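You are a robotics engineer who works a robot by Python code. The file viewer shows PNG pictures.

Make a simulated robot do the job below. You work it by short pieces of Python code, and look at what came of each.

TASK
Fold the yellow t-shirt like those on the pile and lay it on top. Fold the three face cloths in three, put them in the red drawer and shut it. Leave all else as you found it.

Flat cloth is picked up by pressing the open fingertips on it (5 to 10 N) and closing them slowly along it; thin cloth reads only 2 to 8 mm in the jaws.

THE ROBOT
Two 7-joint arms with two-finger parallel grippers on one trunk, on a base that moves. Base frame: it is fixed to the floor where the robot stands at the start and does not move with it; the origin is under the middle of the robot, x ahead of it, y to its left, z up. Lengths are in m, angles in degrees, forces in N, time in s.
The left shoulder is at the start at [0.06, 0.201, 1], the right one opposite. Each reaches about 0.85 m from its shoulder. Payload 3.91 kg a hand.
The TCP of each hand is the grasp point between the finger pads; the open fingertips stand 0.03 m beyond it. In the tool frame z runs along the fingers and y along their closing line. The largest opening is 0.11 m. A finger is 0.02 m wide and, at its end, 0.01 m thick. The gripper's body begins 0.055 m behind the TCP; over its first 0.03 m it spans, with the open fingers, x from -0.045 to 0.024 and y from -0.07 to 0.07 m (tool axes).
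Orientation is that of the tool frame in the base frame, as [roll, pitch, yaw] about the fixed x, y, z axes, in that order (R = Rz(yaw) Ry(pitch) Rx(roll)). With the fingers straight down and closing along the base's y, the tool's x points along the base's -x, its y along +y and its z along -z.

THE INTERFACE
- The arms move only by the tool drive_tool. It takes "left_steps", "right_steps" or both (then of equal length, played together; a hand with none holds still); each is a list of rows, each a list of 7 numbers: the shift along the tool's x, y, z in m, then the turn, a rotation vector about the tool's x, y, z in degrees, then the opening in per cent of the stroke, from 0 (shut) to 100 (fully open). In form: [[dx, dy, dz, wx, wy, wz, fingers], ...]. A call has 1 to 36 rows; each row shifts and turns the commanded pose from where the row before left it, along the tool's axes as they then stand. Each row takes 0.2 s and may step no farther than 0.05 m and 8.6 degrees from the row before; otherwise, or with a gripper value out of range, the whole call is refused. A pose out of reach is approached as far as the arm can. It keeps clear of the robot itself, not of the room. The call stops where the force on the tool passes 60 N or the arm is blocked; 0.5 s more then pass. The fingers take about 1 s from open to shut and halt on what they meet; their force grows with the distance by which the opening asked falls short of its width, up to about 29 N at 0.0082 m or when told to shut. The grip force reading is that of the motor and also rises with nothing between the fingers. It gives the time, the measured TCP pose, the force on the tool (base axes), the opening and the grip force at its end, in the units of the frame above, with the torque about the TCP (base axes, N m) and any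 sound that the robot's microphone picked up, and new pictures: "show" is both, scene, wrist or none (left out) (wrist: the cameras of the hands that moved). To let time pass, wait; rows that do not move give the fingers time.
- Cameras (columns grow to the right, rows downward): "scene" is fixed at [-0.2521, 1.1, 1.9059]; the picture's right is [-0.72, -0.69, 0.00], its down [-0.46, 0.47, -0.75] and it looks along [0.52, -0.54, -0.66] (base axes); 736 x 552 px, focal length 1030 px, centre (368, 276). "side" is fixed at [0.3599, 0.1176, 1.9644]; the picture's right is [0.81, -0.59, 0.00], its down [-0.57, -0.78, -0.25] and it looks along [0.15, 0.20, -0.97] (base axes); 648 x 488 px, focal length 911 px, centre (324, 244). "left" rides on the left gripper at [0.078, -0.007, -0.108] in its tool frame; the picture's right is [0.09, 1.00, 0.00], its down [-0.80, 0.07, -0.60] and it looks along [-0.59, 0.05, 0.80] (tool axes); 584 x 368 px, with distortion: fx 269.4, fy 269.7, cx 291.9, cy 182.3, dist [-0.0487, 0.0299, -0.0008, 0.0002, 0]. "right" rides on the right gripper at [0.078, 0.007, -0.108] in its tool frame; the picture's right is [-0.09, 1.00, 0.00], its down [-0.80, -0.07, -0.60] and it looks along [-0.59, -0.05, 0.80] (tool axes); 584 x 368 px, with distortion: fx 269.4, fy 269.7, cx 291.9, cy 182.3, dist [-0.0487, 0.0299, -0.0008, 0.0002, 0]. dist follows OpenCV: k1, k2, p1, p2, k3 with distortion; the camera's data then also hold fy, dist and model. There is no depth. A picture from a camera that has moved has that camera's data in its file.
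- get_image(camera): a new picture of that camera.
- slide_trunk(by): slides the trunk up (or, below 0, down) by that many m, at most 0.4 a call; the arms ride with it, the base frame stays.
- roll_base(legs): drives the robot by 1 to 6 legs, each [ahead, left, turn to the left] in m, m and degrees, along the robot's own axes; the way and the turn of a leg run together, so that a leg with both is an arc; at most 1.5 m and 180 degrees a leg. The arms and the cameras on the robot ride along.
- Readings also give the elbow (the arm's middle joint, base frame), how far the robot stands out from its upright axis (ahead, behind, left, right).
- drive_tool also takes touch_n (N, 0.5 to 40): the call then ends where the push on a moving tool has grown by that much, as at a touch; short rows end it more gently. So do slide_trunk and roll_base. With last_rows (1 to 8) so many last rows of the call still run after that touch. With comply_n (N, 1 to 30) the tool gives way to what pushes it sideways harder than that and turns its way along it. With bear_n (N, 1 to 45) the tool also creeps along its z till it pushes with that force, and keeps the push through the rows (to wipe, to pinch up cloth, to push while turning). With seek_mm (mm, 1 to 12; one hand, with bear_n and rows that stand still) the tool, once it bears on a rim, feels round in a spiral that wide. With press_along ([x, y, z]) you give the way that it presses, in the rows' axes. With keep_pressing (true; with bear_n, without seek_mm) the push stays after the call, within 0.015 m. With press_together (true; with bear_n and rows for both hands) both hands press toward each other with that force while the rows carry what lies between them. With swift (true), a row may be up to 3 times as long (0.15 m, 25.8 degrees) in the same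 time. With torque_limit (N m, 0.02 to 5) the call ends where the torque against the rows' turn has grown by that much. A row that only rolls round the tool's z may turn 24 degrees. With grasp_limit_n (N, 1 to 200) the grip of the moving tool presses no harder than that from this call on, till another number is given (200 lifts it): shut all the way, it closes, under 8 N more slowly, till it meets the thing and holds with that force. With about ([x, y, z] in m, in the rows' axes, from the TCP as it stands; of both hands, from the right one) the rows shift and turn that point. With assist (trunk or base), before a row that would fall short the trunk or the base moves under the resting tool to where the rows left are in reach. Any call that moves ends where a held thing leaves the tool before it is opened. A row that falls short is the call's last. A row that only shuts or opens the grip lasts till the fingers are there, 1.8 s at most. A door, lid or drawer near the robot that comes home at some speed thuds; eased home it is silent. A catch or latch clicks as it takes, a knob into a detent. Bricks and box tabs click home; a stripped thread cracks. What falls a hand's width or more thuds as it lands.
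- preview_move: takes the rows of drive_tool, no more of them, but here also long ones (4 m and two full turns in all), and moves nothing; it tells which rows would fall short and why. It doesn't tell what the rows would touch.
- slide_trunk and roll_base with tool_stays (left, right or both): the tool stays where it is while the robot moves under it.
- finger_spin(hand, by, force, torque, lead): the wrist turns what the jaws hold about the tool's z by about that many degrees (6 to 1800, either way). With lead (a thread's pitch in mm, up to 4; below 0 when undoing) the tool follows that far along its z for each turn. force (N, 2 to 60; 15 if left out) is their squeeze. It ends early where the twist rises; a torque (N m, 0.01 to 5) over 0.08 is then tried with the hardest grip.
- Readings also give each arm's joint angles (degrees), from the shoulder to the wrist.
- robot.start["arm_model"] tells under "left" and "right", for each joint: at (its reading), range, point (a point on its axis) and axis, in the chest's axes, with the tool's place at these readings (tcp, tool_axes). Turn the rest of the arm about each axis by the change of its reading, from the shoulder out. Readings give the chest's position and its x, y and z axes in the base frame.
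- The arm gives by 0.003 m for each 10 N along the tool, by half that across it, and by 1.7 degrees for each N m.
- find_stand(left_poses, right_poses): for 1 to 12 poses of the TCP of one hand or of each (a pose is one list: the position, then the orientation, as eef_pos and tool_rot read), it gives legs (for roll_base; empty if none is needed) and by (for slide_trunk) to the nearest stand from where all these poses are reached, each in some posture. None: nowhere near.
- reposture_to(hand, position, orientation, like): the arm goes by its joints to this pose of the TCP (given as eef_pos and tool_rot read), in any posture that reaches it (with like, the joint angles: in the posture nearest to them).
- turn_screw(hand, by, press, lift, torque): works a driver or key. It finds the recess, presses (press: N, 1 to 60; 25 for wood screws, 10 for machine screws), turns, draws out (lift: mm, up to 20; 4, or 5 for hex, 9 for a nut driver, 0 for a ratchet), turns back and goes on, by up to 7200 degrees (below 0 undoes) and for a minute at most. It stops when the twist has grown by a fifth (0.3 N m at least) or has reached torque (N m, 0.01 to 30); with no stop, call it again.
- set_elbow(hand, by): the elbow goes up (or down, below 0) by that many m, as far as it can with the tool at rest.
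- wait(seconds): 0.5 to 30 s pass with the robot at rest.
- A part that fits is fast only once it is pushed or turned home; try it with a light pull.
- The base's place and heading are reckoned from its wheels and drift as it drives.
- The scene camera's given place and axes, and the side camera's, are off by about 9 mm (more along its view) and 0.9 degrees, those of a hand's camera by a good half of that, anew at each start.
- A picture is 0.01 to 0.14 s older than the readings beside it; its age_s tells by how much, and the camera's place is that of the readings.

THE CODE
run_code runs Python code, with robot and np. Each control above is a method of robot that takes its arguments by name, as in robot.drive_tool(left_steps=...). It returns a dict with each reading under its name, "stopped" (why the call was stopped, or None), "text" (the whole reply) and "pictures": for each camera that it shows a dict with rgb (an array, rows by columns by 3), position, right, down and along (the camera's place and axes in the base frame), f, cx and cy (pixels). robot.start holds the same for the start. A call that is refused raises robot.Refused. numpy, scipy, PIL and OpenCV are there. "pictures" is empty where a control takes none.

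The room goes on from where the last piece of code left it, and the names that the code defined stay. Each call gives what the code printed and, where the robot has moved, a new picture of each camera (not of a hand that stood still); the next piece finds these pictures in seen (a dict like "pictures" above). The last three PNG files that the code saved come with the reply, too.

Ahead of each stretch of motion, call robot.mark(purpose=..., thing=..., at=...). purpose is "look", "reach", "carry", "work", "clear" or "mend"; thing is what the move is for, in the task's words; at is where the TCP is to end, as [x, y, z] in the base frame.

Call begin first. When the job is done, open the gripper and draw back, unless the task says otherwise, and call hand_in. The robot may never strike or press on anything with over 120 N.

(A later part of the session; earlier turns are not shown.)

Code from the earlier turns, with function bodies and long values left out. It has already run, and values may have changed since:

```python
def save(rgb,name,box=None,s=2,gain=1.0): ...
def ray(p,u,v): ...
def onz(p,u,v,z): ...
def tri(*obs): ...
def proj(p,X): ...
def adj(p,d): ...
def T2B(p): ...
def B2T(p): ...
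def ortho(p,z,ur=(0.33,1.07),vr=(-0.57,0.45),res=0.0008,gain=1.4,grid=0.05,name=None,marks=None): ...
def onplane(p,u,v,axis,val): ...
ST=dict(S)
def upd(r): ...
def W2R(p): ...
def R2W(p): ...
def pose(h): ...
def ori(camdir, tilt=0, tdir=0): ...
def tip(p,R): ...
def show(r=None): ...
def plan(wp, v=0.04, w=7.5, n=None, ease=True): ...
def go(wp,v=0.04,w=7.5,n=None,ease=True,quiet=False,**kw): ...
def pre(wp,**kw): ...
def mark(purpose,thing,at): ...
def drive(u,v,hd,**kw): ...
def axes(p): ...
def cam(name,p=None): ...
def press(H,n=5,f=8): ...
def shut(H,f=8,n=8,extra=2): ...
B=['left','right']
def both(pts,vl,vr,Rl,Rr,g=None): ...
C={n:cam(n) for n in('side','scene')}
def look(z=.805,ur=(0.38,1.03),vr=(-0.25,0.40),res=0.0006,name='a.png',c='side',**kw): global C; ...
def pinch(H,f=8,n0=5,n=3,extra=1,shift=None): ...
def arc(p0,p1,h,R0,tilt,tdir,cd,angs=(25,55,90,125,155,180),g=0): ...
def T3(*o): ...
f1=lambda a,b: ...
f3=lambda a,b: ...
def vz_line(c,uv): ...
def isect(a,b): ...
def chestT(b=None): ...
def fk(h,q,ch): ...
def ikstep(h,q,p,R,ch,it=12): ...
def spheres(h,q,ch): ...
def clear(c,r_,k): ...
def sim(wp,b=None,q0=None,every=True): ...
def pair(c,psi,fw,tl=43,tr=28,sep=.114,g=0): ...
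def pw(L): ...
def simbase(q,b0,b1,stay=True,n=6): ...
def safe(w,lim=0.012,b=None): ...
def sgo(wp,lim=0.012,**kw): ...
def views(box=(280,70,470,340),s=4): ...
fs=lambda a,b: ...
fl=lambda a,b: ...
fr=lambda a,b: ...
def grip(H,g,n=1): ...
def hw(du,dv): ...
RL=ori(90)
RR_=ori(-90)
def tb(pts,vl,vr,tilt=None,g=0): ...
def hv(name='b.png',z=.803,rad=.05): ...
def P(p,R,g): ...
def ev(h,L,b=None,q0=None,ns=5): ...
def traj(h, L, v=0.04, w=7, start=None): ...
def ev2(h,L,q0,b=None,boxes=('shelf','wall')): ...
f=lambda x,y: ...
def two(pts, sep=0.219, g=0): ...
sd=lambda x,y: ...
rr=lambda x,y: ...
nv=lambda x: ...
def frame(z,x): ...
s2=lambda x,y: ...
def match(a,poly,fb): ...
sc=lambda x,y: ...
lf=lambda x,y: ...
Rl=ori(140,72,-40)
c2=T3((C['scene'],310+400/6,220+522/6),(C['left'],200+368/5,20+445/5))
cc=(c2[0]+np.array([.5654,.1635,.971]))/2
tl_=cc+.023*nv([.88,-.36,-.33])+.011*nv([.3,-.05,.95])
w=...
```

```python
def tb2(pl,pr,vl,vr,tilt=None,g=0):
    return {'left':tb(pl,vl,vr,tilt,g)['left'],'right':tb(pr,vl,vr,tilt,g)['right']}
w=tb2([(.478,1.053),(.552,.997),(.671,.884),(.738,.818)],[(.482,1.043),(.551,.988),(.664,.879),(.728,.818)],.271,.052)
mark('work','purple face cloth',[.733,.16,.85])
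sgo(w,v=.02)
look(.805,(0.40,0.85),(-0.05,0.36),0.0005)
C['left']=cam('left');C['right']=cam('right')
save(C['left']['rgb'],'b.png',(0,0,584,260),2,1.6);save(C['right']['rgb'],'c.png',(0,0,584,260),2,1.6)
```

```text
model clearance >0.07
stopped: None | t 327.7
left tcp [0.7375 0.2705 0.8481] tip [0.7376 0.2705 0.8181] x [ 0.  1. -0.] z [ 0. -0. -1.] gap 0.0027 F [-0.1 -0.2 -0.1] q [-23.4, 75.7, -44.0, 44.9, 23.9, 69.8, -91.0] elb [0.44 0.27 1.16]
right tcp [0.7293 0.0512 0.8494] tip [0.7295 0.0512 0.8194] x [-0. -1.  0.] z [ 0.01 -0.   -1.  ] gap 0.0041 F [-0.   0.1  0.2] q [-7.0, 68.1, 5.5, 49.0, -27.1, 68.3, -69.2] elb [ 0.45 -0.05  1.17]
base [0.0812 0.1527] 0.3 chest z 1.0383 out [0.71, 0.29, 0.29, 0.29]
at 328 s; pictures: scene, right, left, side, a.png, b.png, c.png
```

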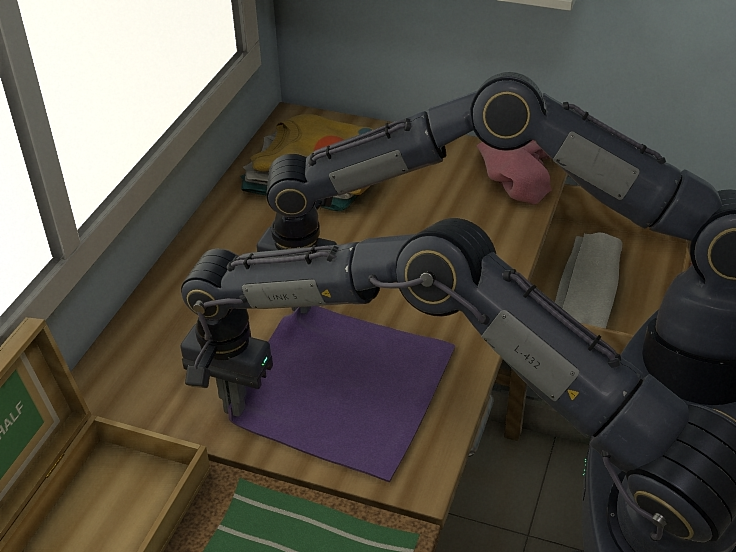

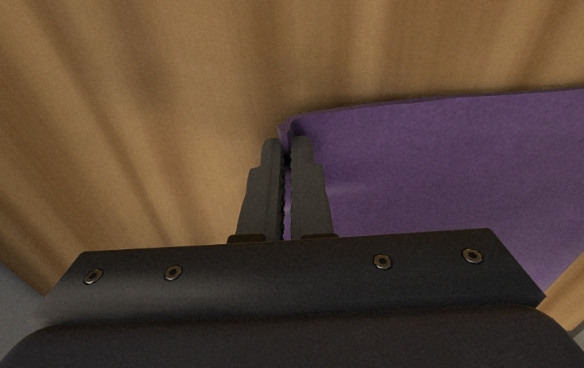

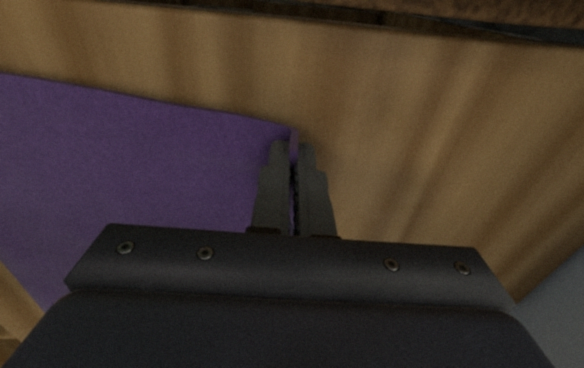

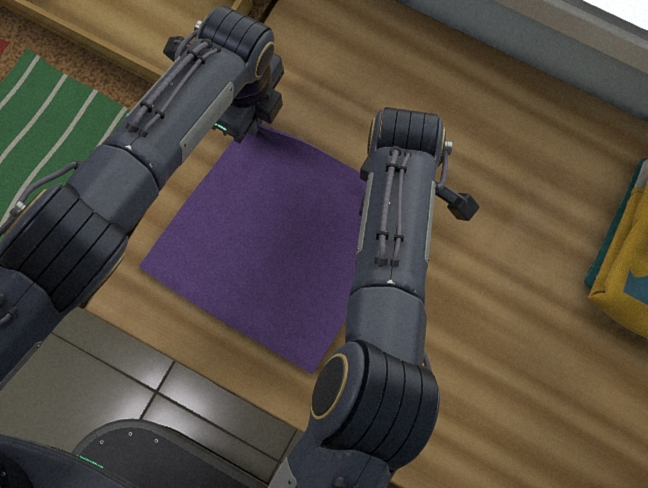

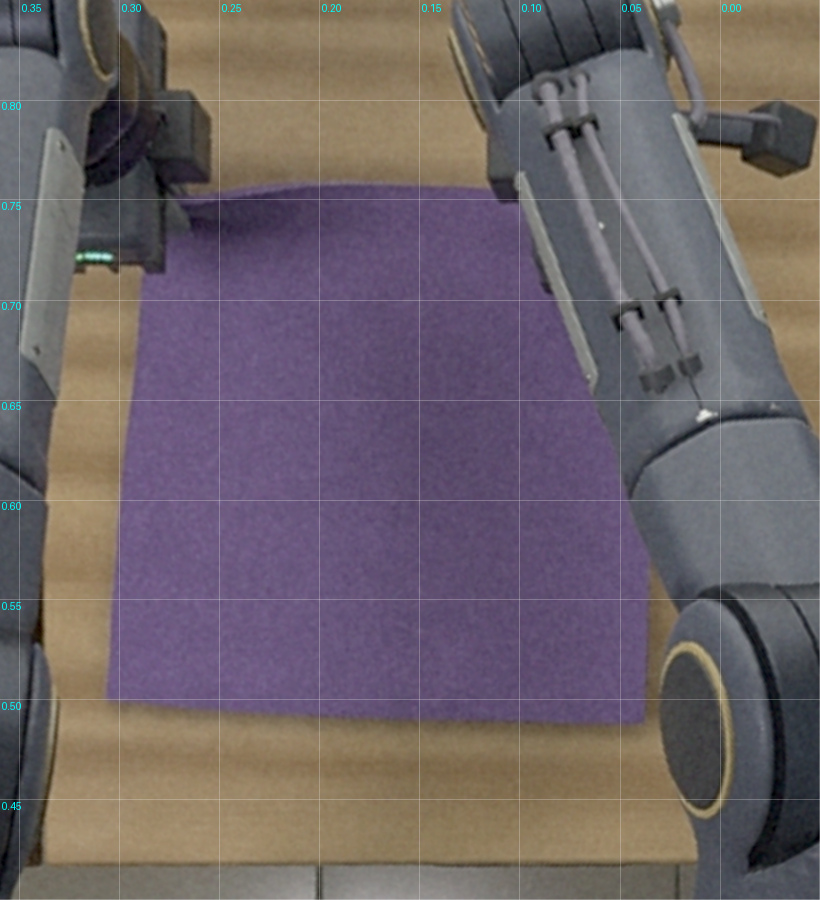

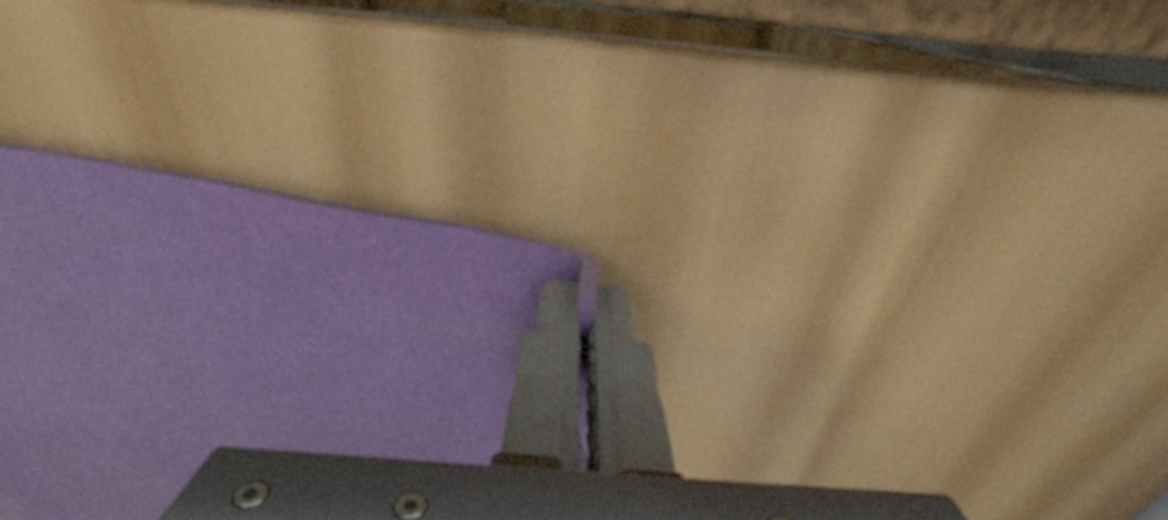

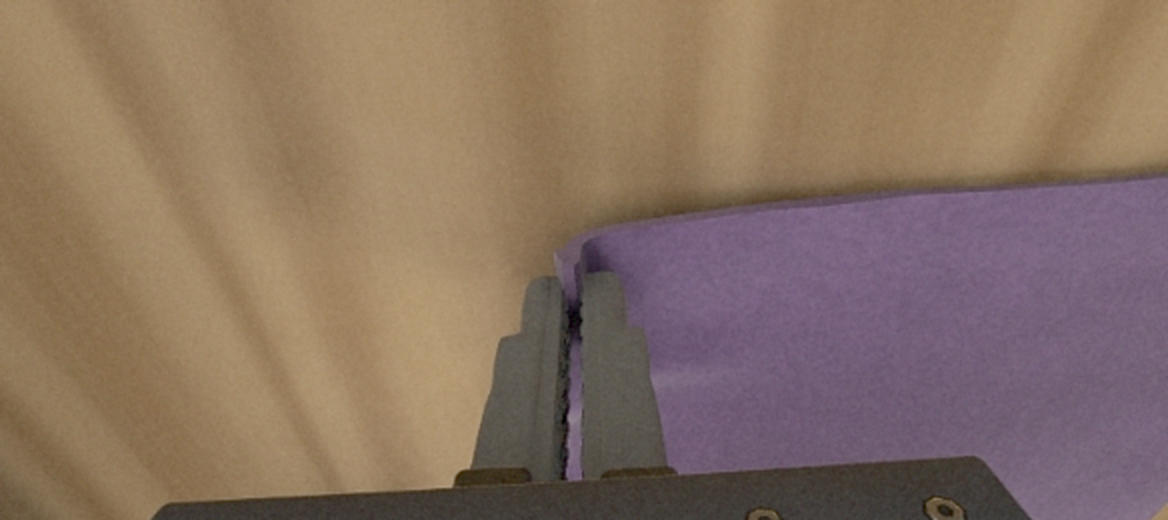

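```python
w=tb2([(.714,.845),(.68,.856),(.645,.845),(.617,.819)],[(.704,.845),(.669,.856),(.634,.845),(.607,.819)],.279,.050,[4,10,17,22])
mark('work','purple face cloth',[.612,.165,.85])
sgo(w,v=.012,w=6)
look(.808,(0.40,0.85),(-0.05,0.36),0.0005)
C['left']=cam('left');C['right']=cam('right')
save(C['left']['rgb'],'b.png',(0,0,584,260),2,1.6);save(C['right']['rgb'],'c.png',(0,0,584,260),2,1.6)
```

```text
model clearance >0.07
stopped: None | t 331.1
left tcp [0.6063 0.2791 0.8472] tip [0.6175 0.2791 0.8194] x [0. 1. 0.] z [ 0.37  0.   -0.93] gap 0.0027 F [ 0.8 -0.6  0.7] q [-41.3, 53.4, -41.4, 105.1, 30.3, 14.6, -104.1] elb [0.34 0.26 1.29]
right tcp [0.596  0.0502 0.8477] tip [0.6071 0.0503 0.8198] x [ 0. -1. -0.] z [ 0.37  0.   -0.93] gap 0.0041 F [-0.1  0.   0.2] q [-25.1, 45.6, -15.7, 106.7, -48.1, 17.4, -33.4] elb [ 0.36 -0.03  1.3 ]
base [0.0812 0.1527] 0.3 chest z 1.0391 out [0.56, 0.29, 0.3, 0.3]
at 331 s; pictures: scene, right, left, side, a.png, b.png, c.png
```

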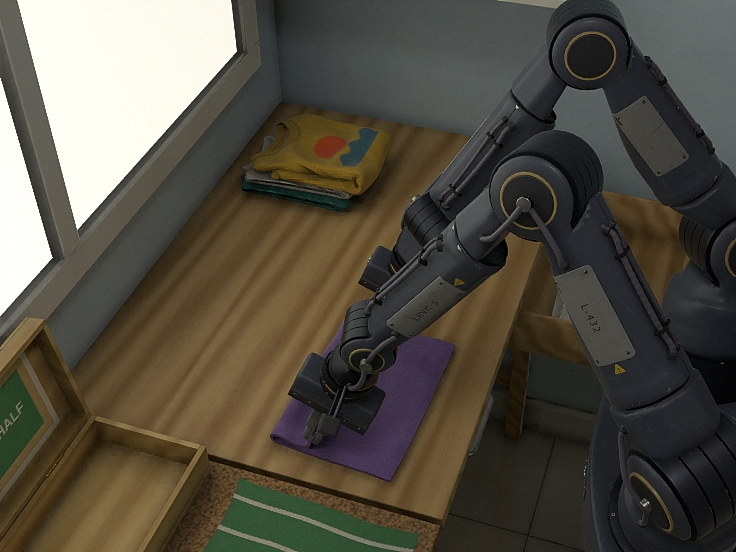

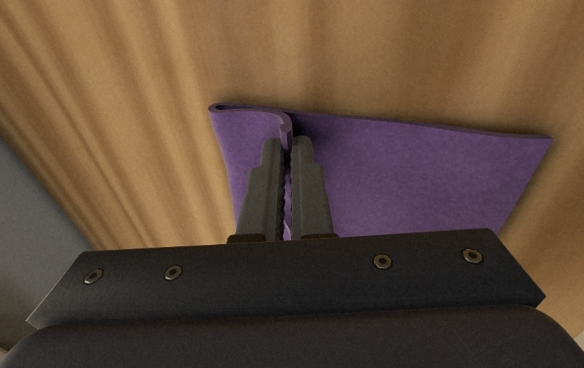

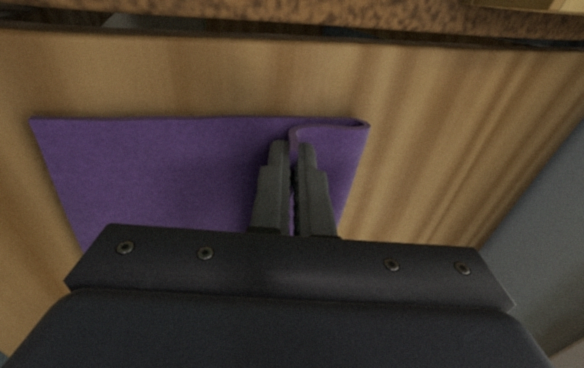

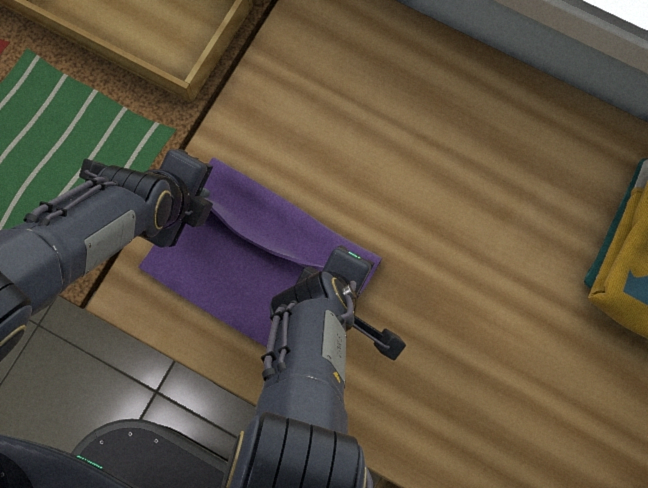

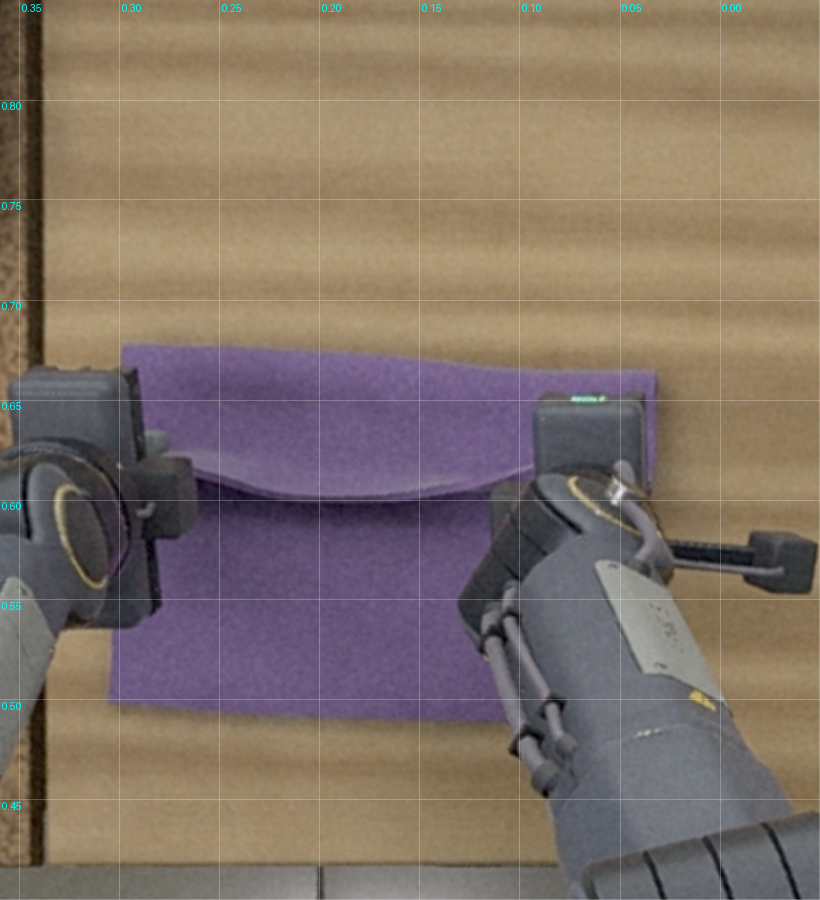

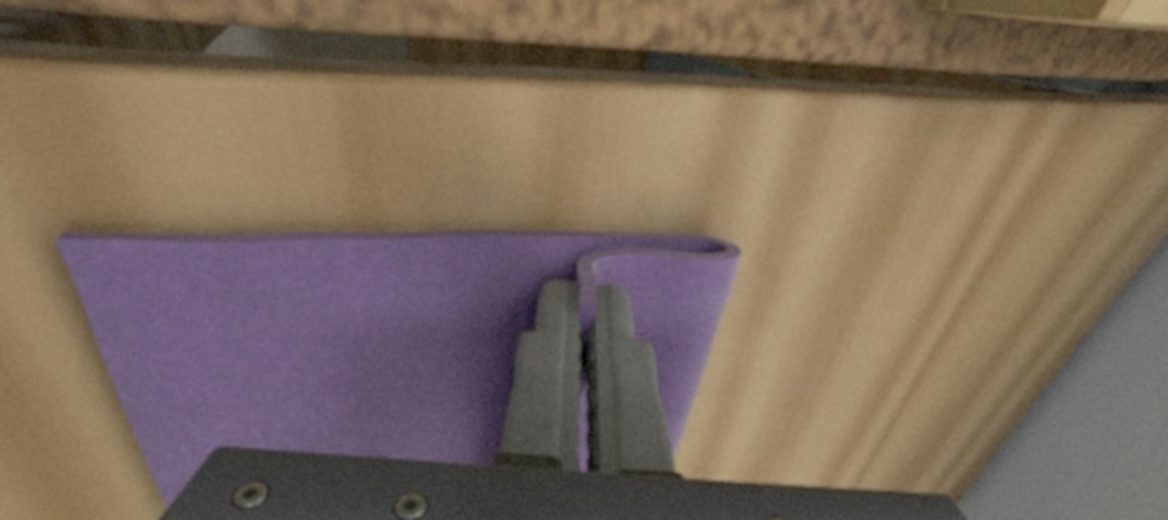

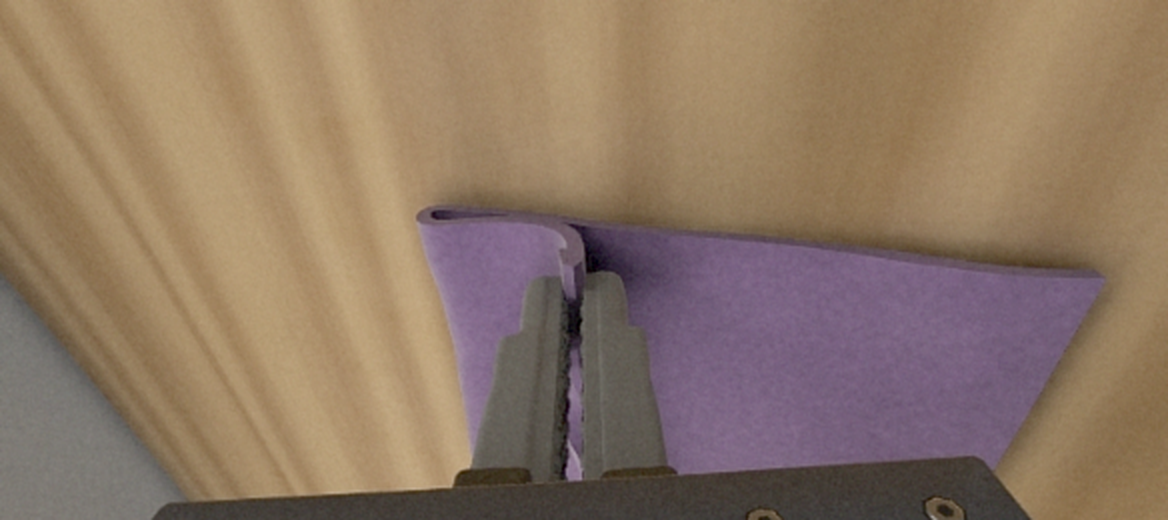

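```python
mark('clear','purple face cloth',[.57,.165,.87])
grip(B,17)
mark('reach','purple face cloth',[.508,.171,.86])
w={'left':[P([.597,.279,.826],ori(90,21,0),18),P([.565,.282,.845],ori(90,12,0),24),P([.525,.286,.842],ori(90,2,0),30),P([.513,.287,.826],RL,30)],
   'right':[P([.587,.050,.826],ori(-90,21,0),18),P([.555,.052,.845],ori(-90,12,0),24),P([.514,.055,.842],ori(-90,2,0),30),P([.502,.056,.826],RR_,30)]}
sgo(w,v=.016,w=6)
hv();look(.808,(0.40,0.85),(-0.05,0.36),0.0005)
```

```text
gaps 0.0188 0.019 grip 0.2 0.1 None
model clearance >0.07
stopped: None | t 338.7
left tcp [0.513  0.2873 0.8559] tip [0.5132 0.2873 0.8259] x [0. 1. 0.] z [ 0.01  0.   -1.  ] gap 0.0339 F [ 0.  -0.1  0. ] q [-47.0, 50.6, -48.0, 109.1, 25.2, 38.3, -100.4] elb [0.32 0.25 1.31]
right tcp [0.5022 0.0562 0.8566] tip [0.502  0.0561 0.8266] x [ 0. -1.  0.] z [-0.01 -0.   -1.  ] gap 0.033 F [-0.   0.2  0.2] q [-15.6, 40.2, 0.4, 109.7, -31.2, 40.4, -48.1] elb [ 0.35 -0.08  1.3 ]
base [0.0812 0.1527] 0.3 chest z 1.0383 out [0.49, 0.29, 0.3, 0.3]
at 339 s; pictures: scene, right, left, side, b.png, a.png
```

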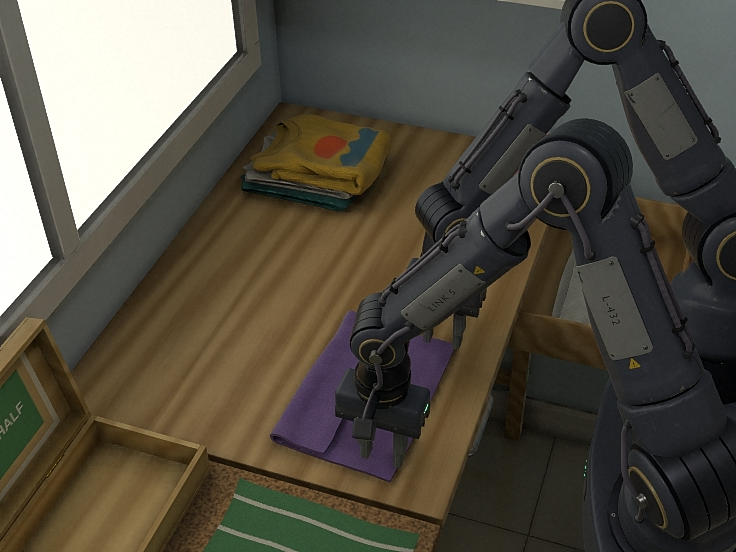

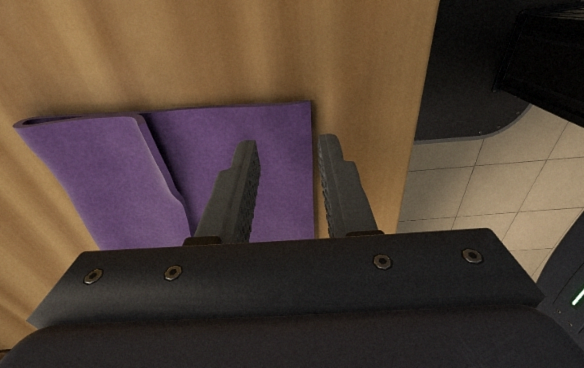

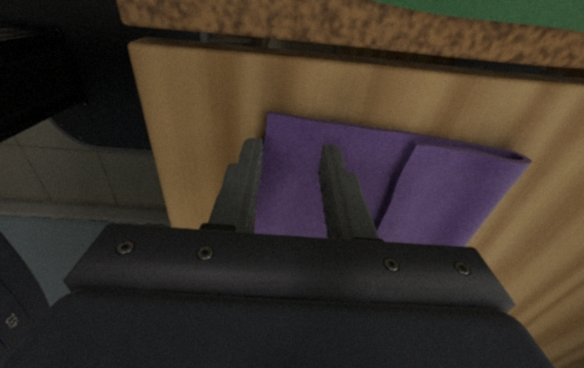

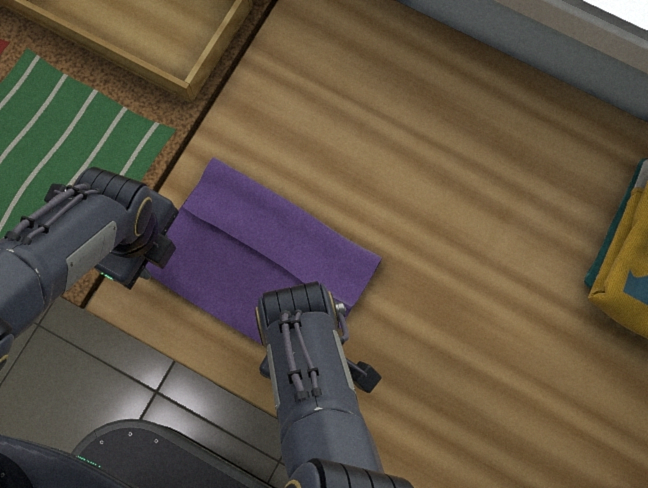

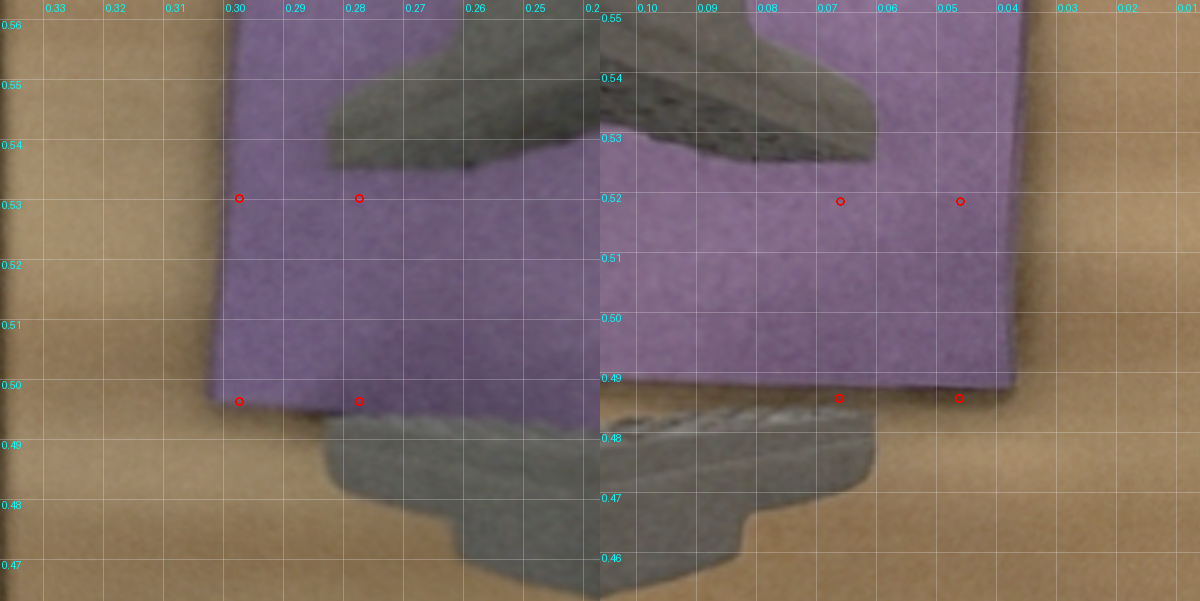

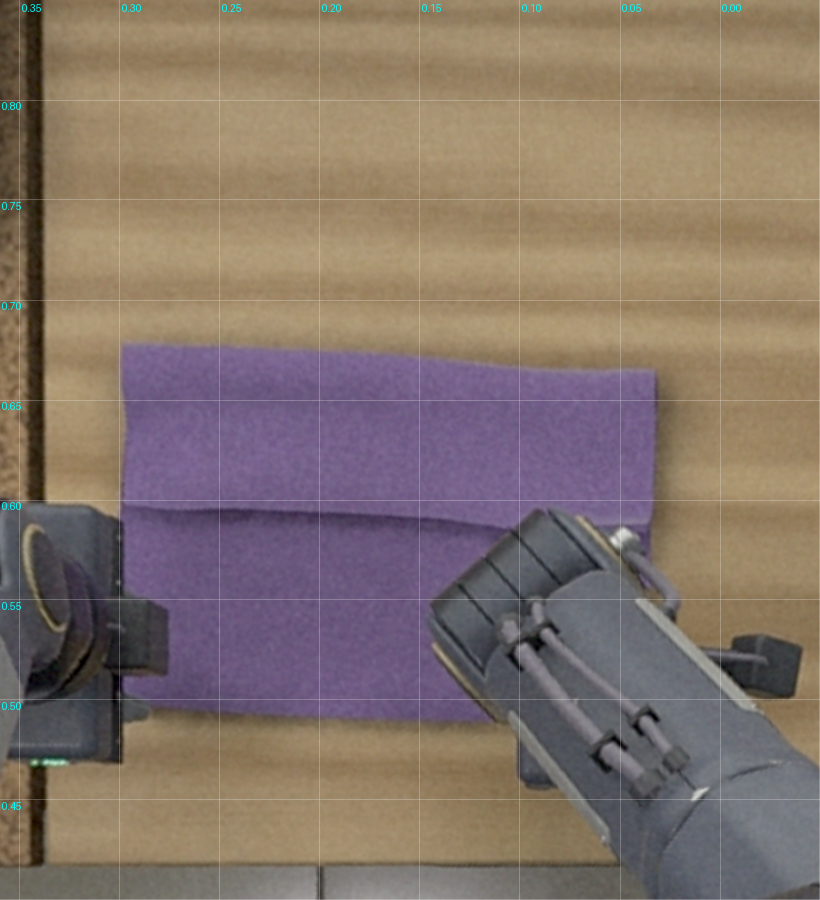

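```python
go({'left':[P([.509,.284,.808],RL,30)],'right':[P([.501,.055,.808],RR_,30)]},v=.012,quiet=True)
pinch(B,7,5,3)
C['left']=cam('left');C['right']=cam('right')
save(C['left']['rgb'],'b.png',(150,40,560,240),2.5,1.6);save(C['right']['rgb'],'c.png',(30,40,440,240),2.5,1.6)
```

```text
stopped: None | t 343.7
left tcp [0.5111 0.2832 0.8332] tip [0.5112 0.2833 0.8032] x [-0.  1.  0.] z [ 0.  0. -1.] gap 0.0043 F [ 2.1 -0.1  6.7] q [-44.7, 53.1, -45.0, 109.3, 26.3, 34.9, -100.5] elb [0.33 0.25 1.29]
right tcp [0.5023 0.0557 0.8332] tip [0.5026 0.0557 0.8032] x [-0. -1.  0.] z [ 0.01 -0.   -1.  ] gap 0.0045 F [1. 1. 7.] q [-15.7, 43.2, -1.4, 110.5, -33.2, 35.6, -46.3] elb [ 0.36 -0.07  1.29]
base [0.0812 0.1527] 0.3 chest z 1.0383 out [0.49, 0.29, 0.3, 0.29]
grip 28.8 29.0
at 344 s; pictures: scene, right, left, side, b.png, c.png
```

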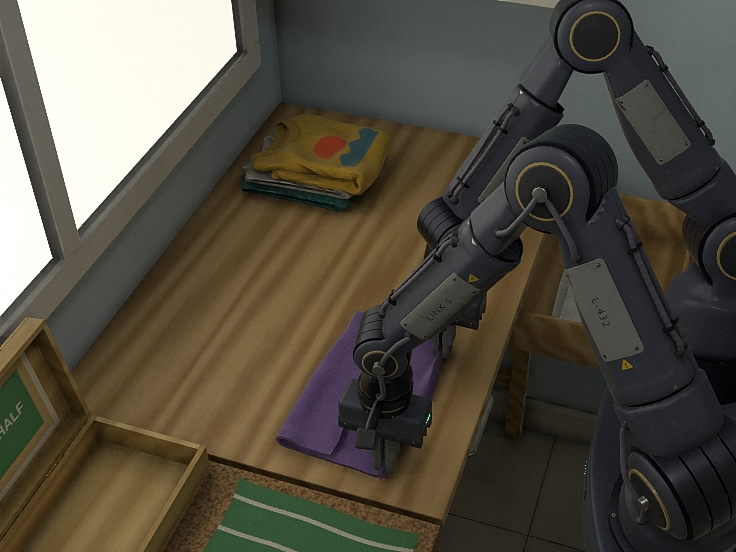

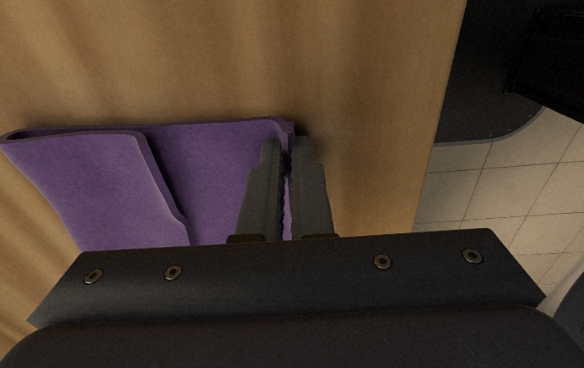

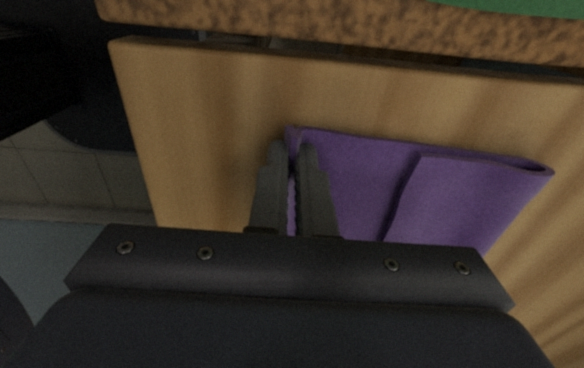

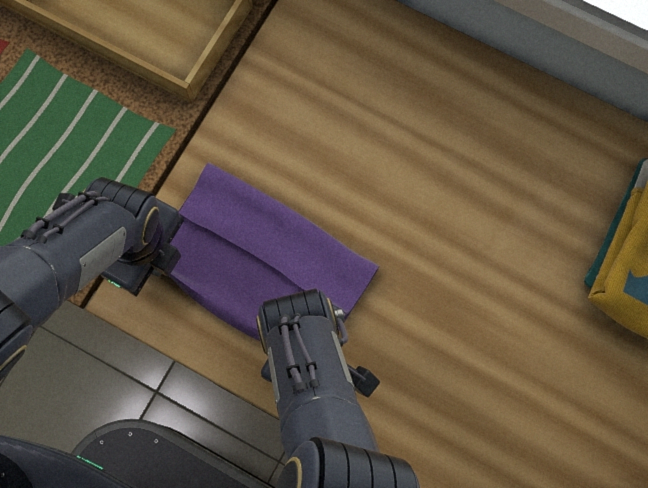

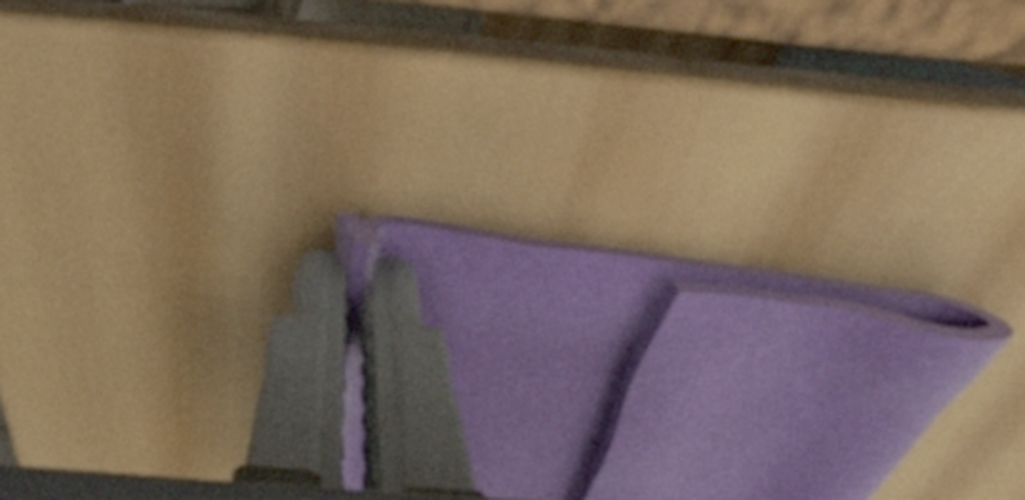

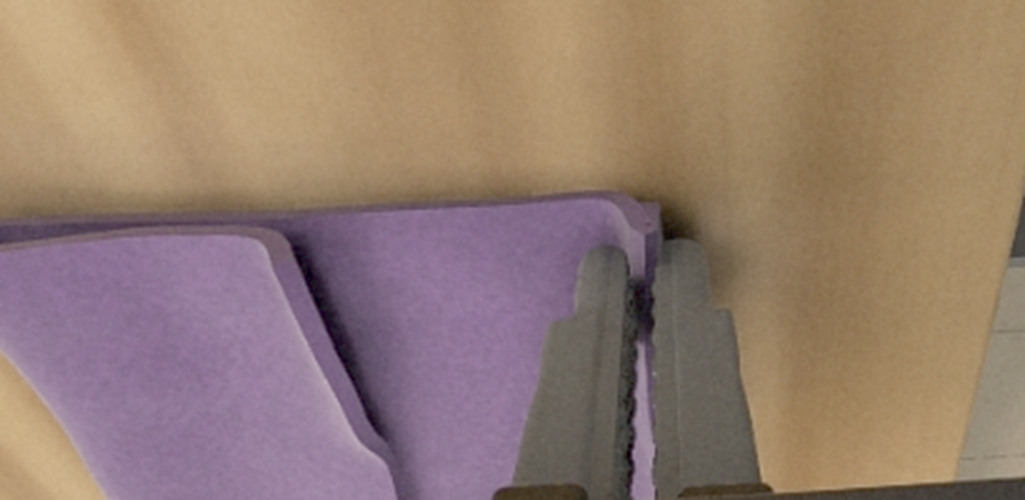

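```python
w=tb2([(.532,.835),(.571,.858),(.608,.848),(.63,.822)],[(.523,.835),(.562,.858),(.599,.848),(.621,.822)],.282,.052,[-4,-10,-18,-25])
mark('work','purple face cloth',[.625,.167,.85])
sgo(w,v=.012,w=6)
look(.808,(0.40,0.85),(-0.05,0.36),0.0005)
C['left']=cam('left');C['right']=cam('right')
save(C['left']['rgb'],'b.png',(150,40,440,240),3,1.6);save(C['right']['rgb'],'c.png',(150,40,440,240),3,1.6)
```

```text
model clearance >0.07
stopped: None | t 347.4
left tcp [0.6409 0.2821 0.8455] tip [0.6281 0.2819 0.8184] x [ 0.    1.   -0.01] z [-0.43 -0.01 -0.9 ] gap 0.0043 F [-1.  -0.5 -0.6] q [-22.3, 75.0, -41.6, 49.5, 21.6, 90.4, -92.3] elb [0.44 0.27 1.16]
right tcp [0.6332 0.0523 0.8451] tip [0.6203 0.0522 0.818 ] x [ 0. -1.  0.] z [-0.43 -0.   -0.9 ] gap 0.0042 F [-0.1  0.6  0.2] q [-6.1, 69.1, 6.0, 51.8, -19.1, 88.8, -70.1] elb [ 0.46 -0.05  1.16]
base [0.0812 0.1527] 0.3 chest z 1.0387 out [0.7, 0.29, 0.29, 0.29]
at 347 s; pictures: scene, right, left, side, a.png, b.png, c.png
```

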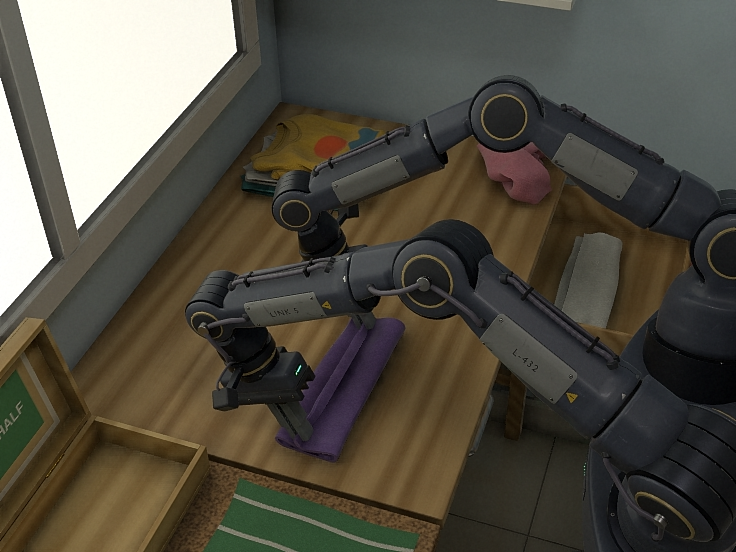

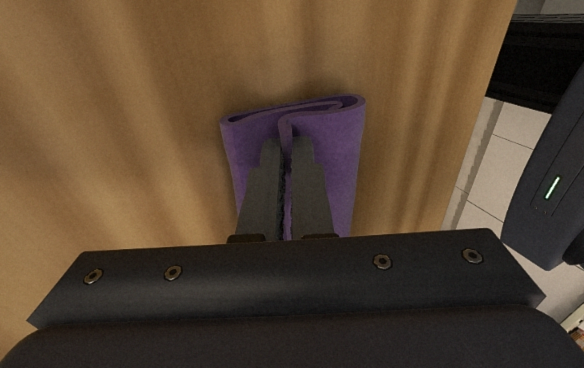

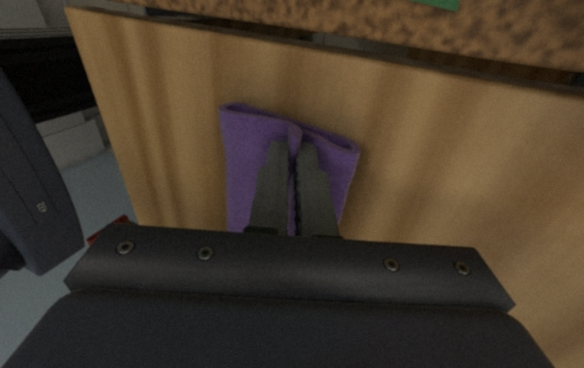

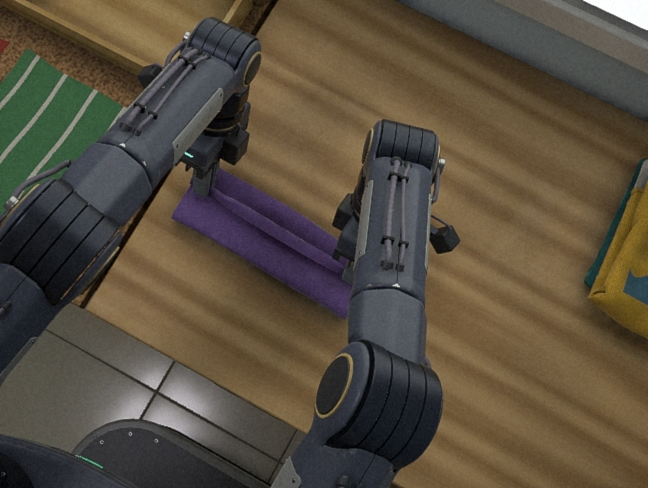

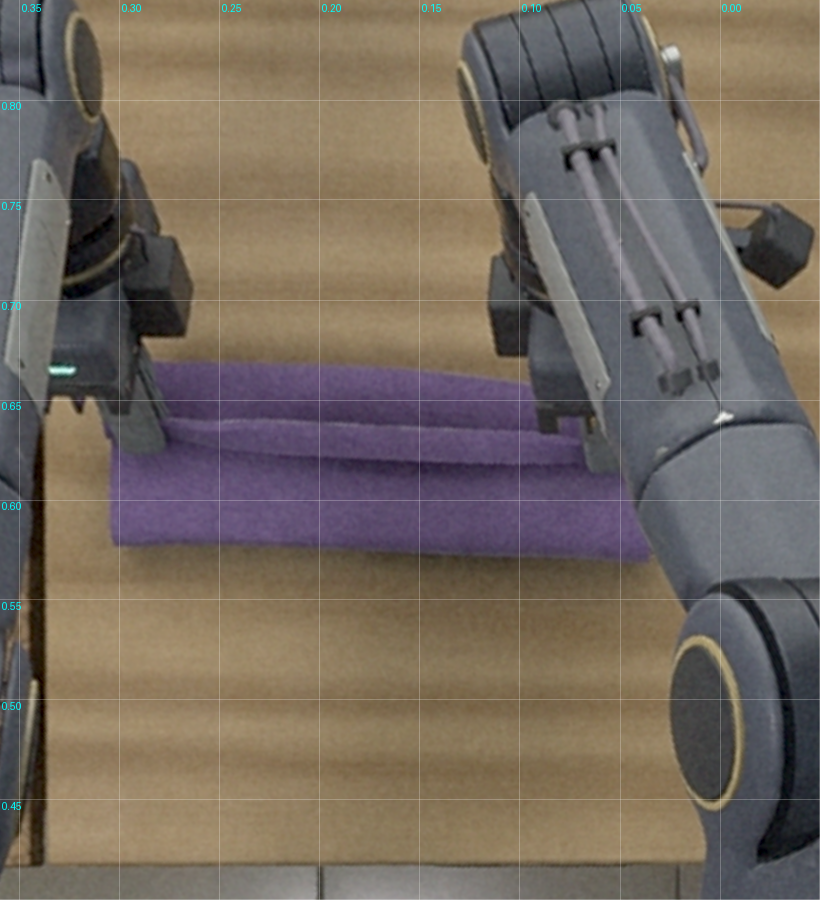

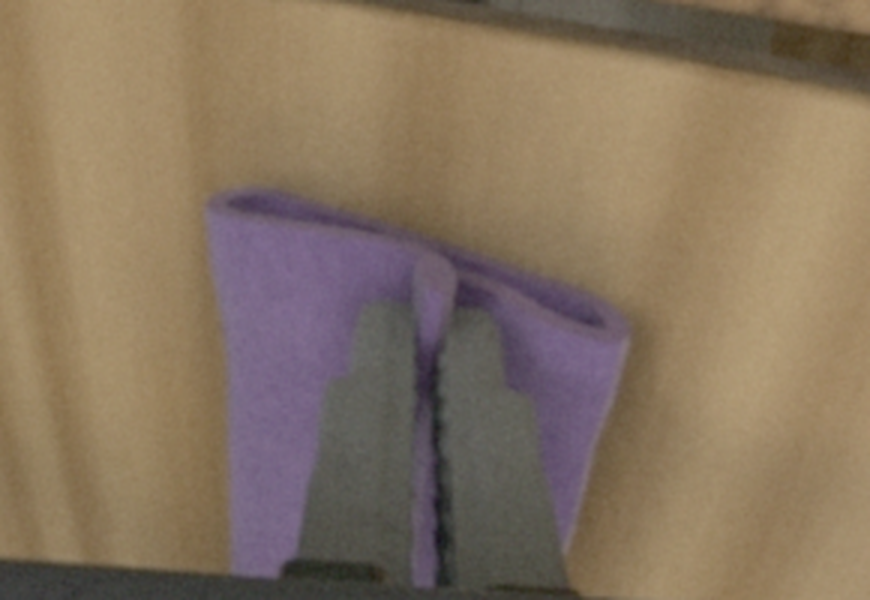

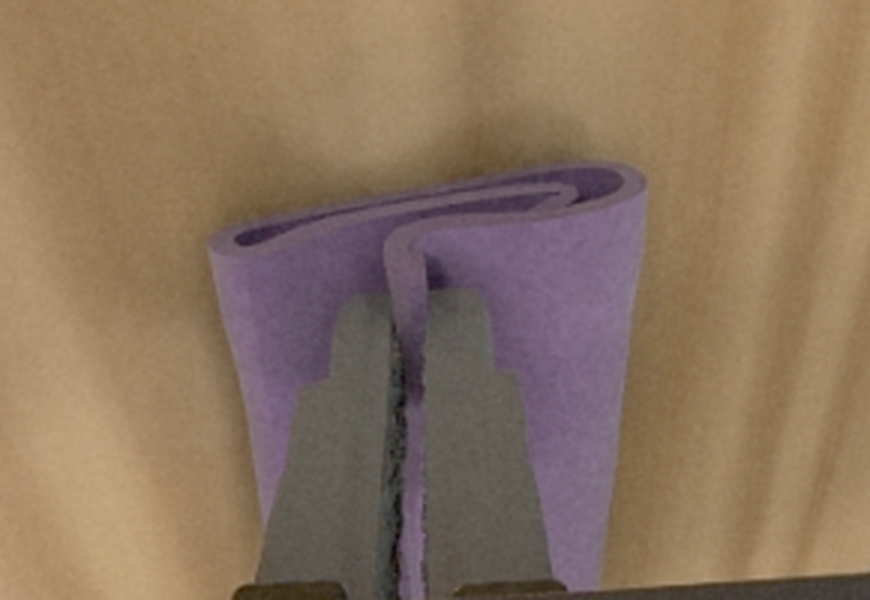

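```python
mark('clear','purple face cloth',[.67,.167,.88])
grip(B,17)
w=tb2([(.653,.828),(.672,.848)],[(.644,.828),(.663,.848)],.282,.052,[-25,-20],17)
w['left']+=[P([.65,.28,.862],ori(90,10,180),30),P([.623,.278,.835],RL,40)];w['right']+=[P([.641,.055,.862],ori(-90,10,180),30),P([.614,.057,.835],RR_,40)]
sgo(w,v=.018,w=5)
hv(z=.812,rad=.07);look(.81,(0.45,0.80),(-0.05,0.36),0.0005)
```

```text
gaps 0.0183 0.0182 grip 0.1 0.0 None
model clearance >0.07
stopped: None | t 350.5
left tcp [0.6232 0.2775 0.8648] tip [0.6232 0.2776 0.8348] x [-0.  1.  0.] z [-0.  0. -1.] gap 0.0423 F [ 0.4 -0.2  0. ] q [-37.3, 60.0, -45.5, 82.6, 23.2, 52.8, -96.1] elb [0.37 0.25 1.26]
right tcp [0.6129 0.0575 0.8651] tip [0.6131 0.0576 0.8351] x [ 0. -1. -0.] z [ 0.01  0.   -1.  ] gap 0.0421 F [-0.1  0.3  0.1] q [-10.8, 50.1, 2.8, 85.0, -27.7, 52.3, -58.7] elb [ 0.4  -0.07  1.26]
base [0.0813 0.1528] 0.3 chest z 1.0395 out [0.6, 0.29, 0.3, 0.3]
at 350 s; pictures: scene, right, left, side, b.png, a.png
```

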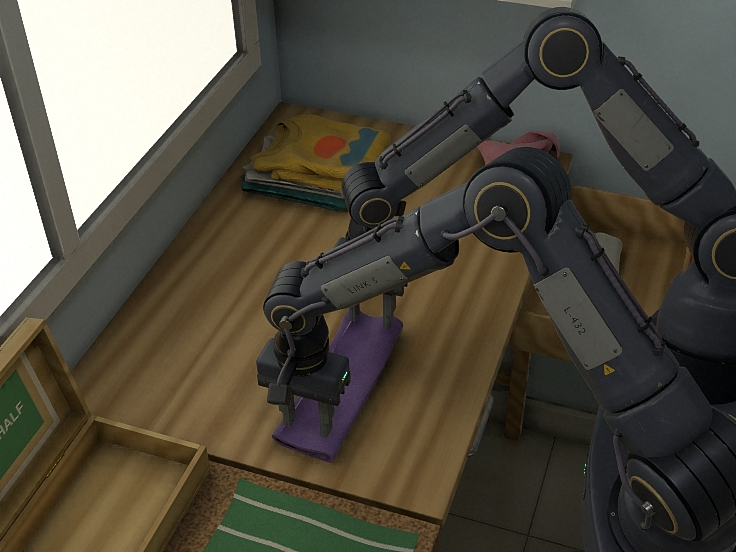

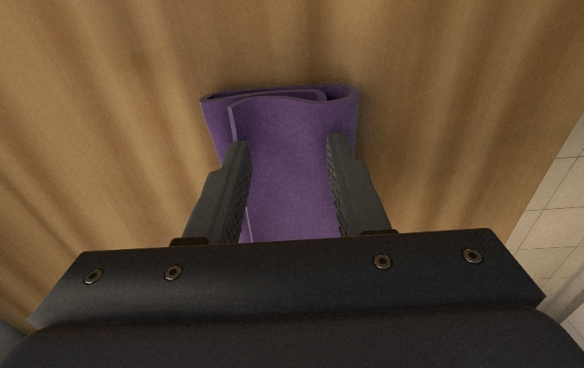

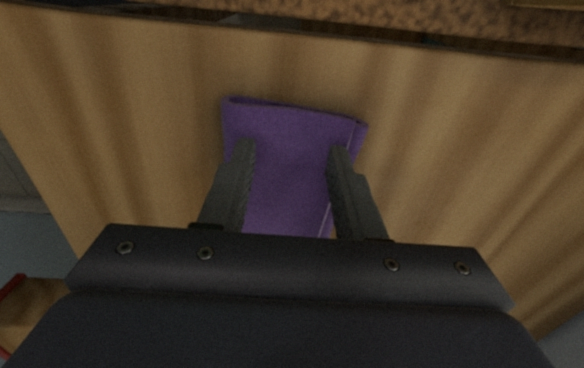

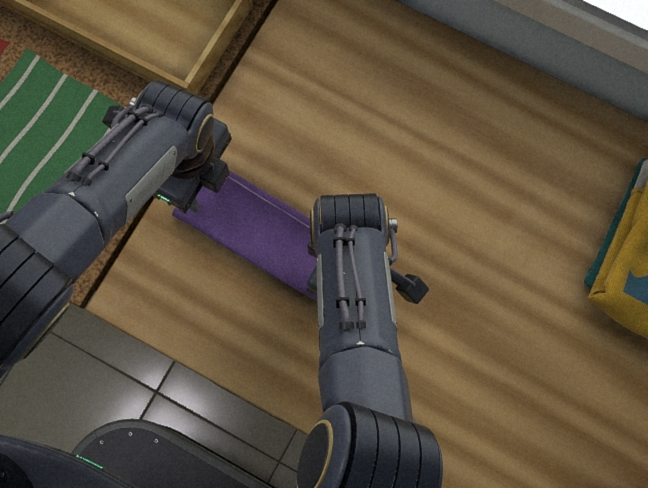

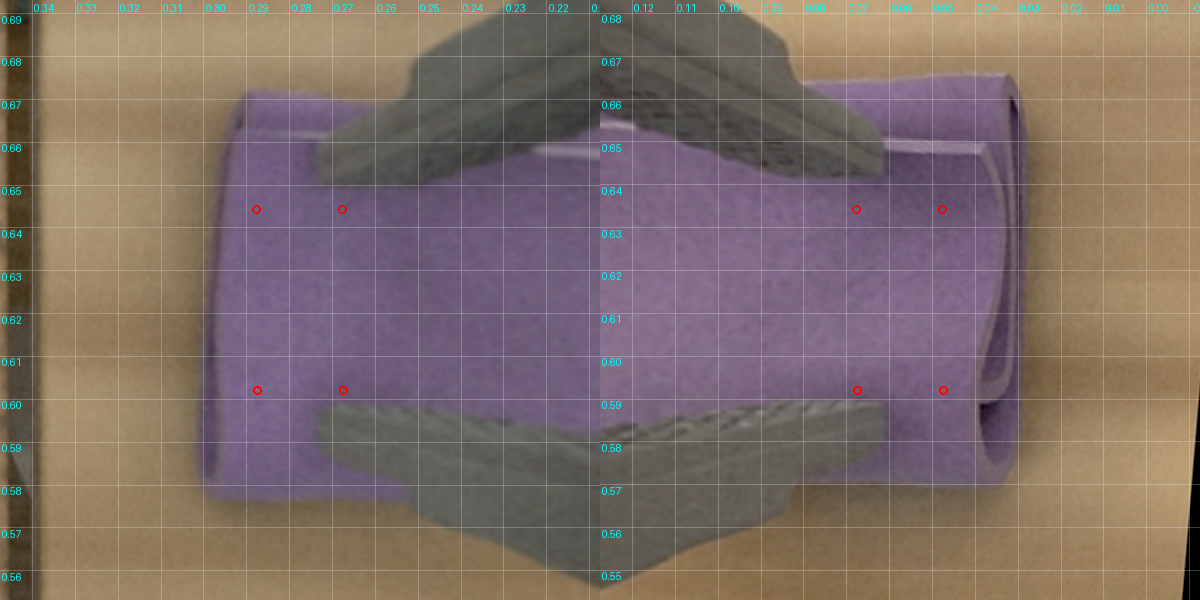

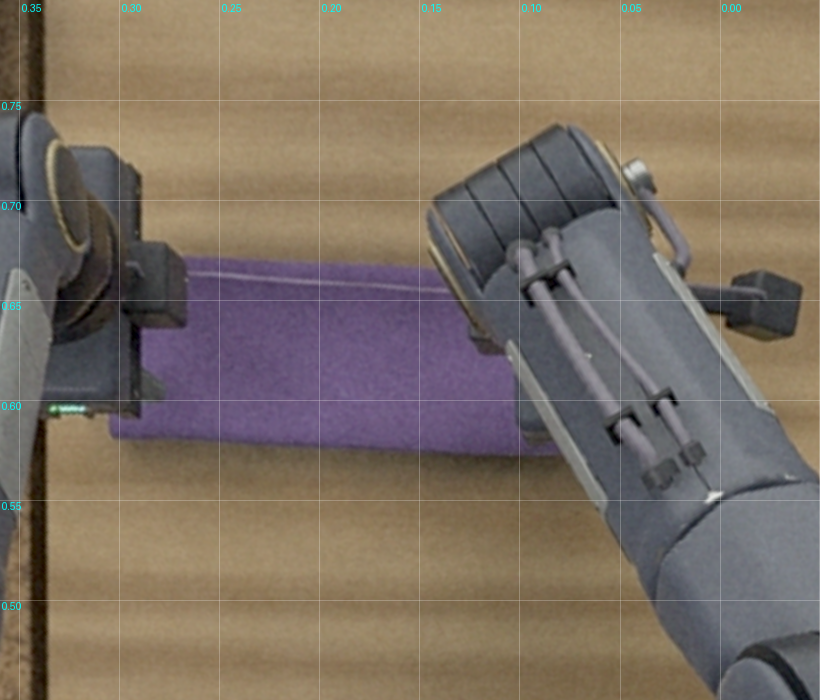

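```python
mark('reach','purple face cloth',[.62,.166,.84])
go({'left':[P([.625,.276,.813],RL,40)],'right':[P([.616,.056,.813],RR_,40)]},v=.012,quiet=True)
pinch(B,8,5,4)
C['left']=cam('left');C['right']=cam('right')
save(C['left']['rgb'],'b.png',(190,70,400,220),4,1.8);save(C['right']['rgb'],'c.png',(190,70,400,220),4,1.6)
```

```text
stopped: None | t 359.4
left tcp [0.6251 0.2751 0.84  ] tip [0.6252 0.275  0.81  ] x [ 0.  1. -0.] z [ 0. -0. -1.] gap 0.0087 F [ 1.2 -2.   8. ] q [-35.3, 62.4, -43.5, 82.2, 23.7, 49.9, -96.4] elb [0.38 0.25 1.25]
right tcp [0.6171 0.0565 0.8395] tip [0.617  0.0565 0.8095] x [ 0.01 -1.   -0.  ] z [-0.  0. -1.] gap 0.0139 F [0.1 1.4 8.6] q [-9.8, 53.7, 2.3, 83.5, -28.3, 50.6, -59.1] elb [ 0.41 -0.07  1.24]
base [0.0812 0.1527] 0.3 chest z 1.0395 out [0.6, 0.29, 0.3, 0.29]
grip 15.1 26.4
at 359 s; pictures: scene, right, left, side, b.png, c.png
```

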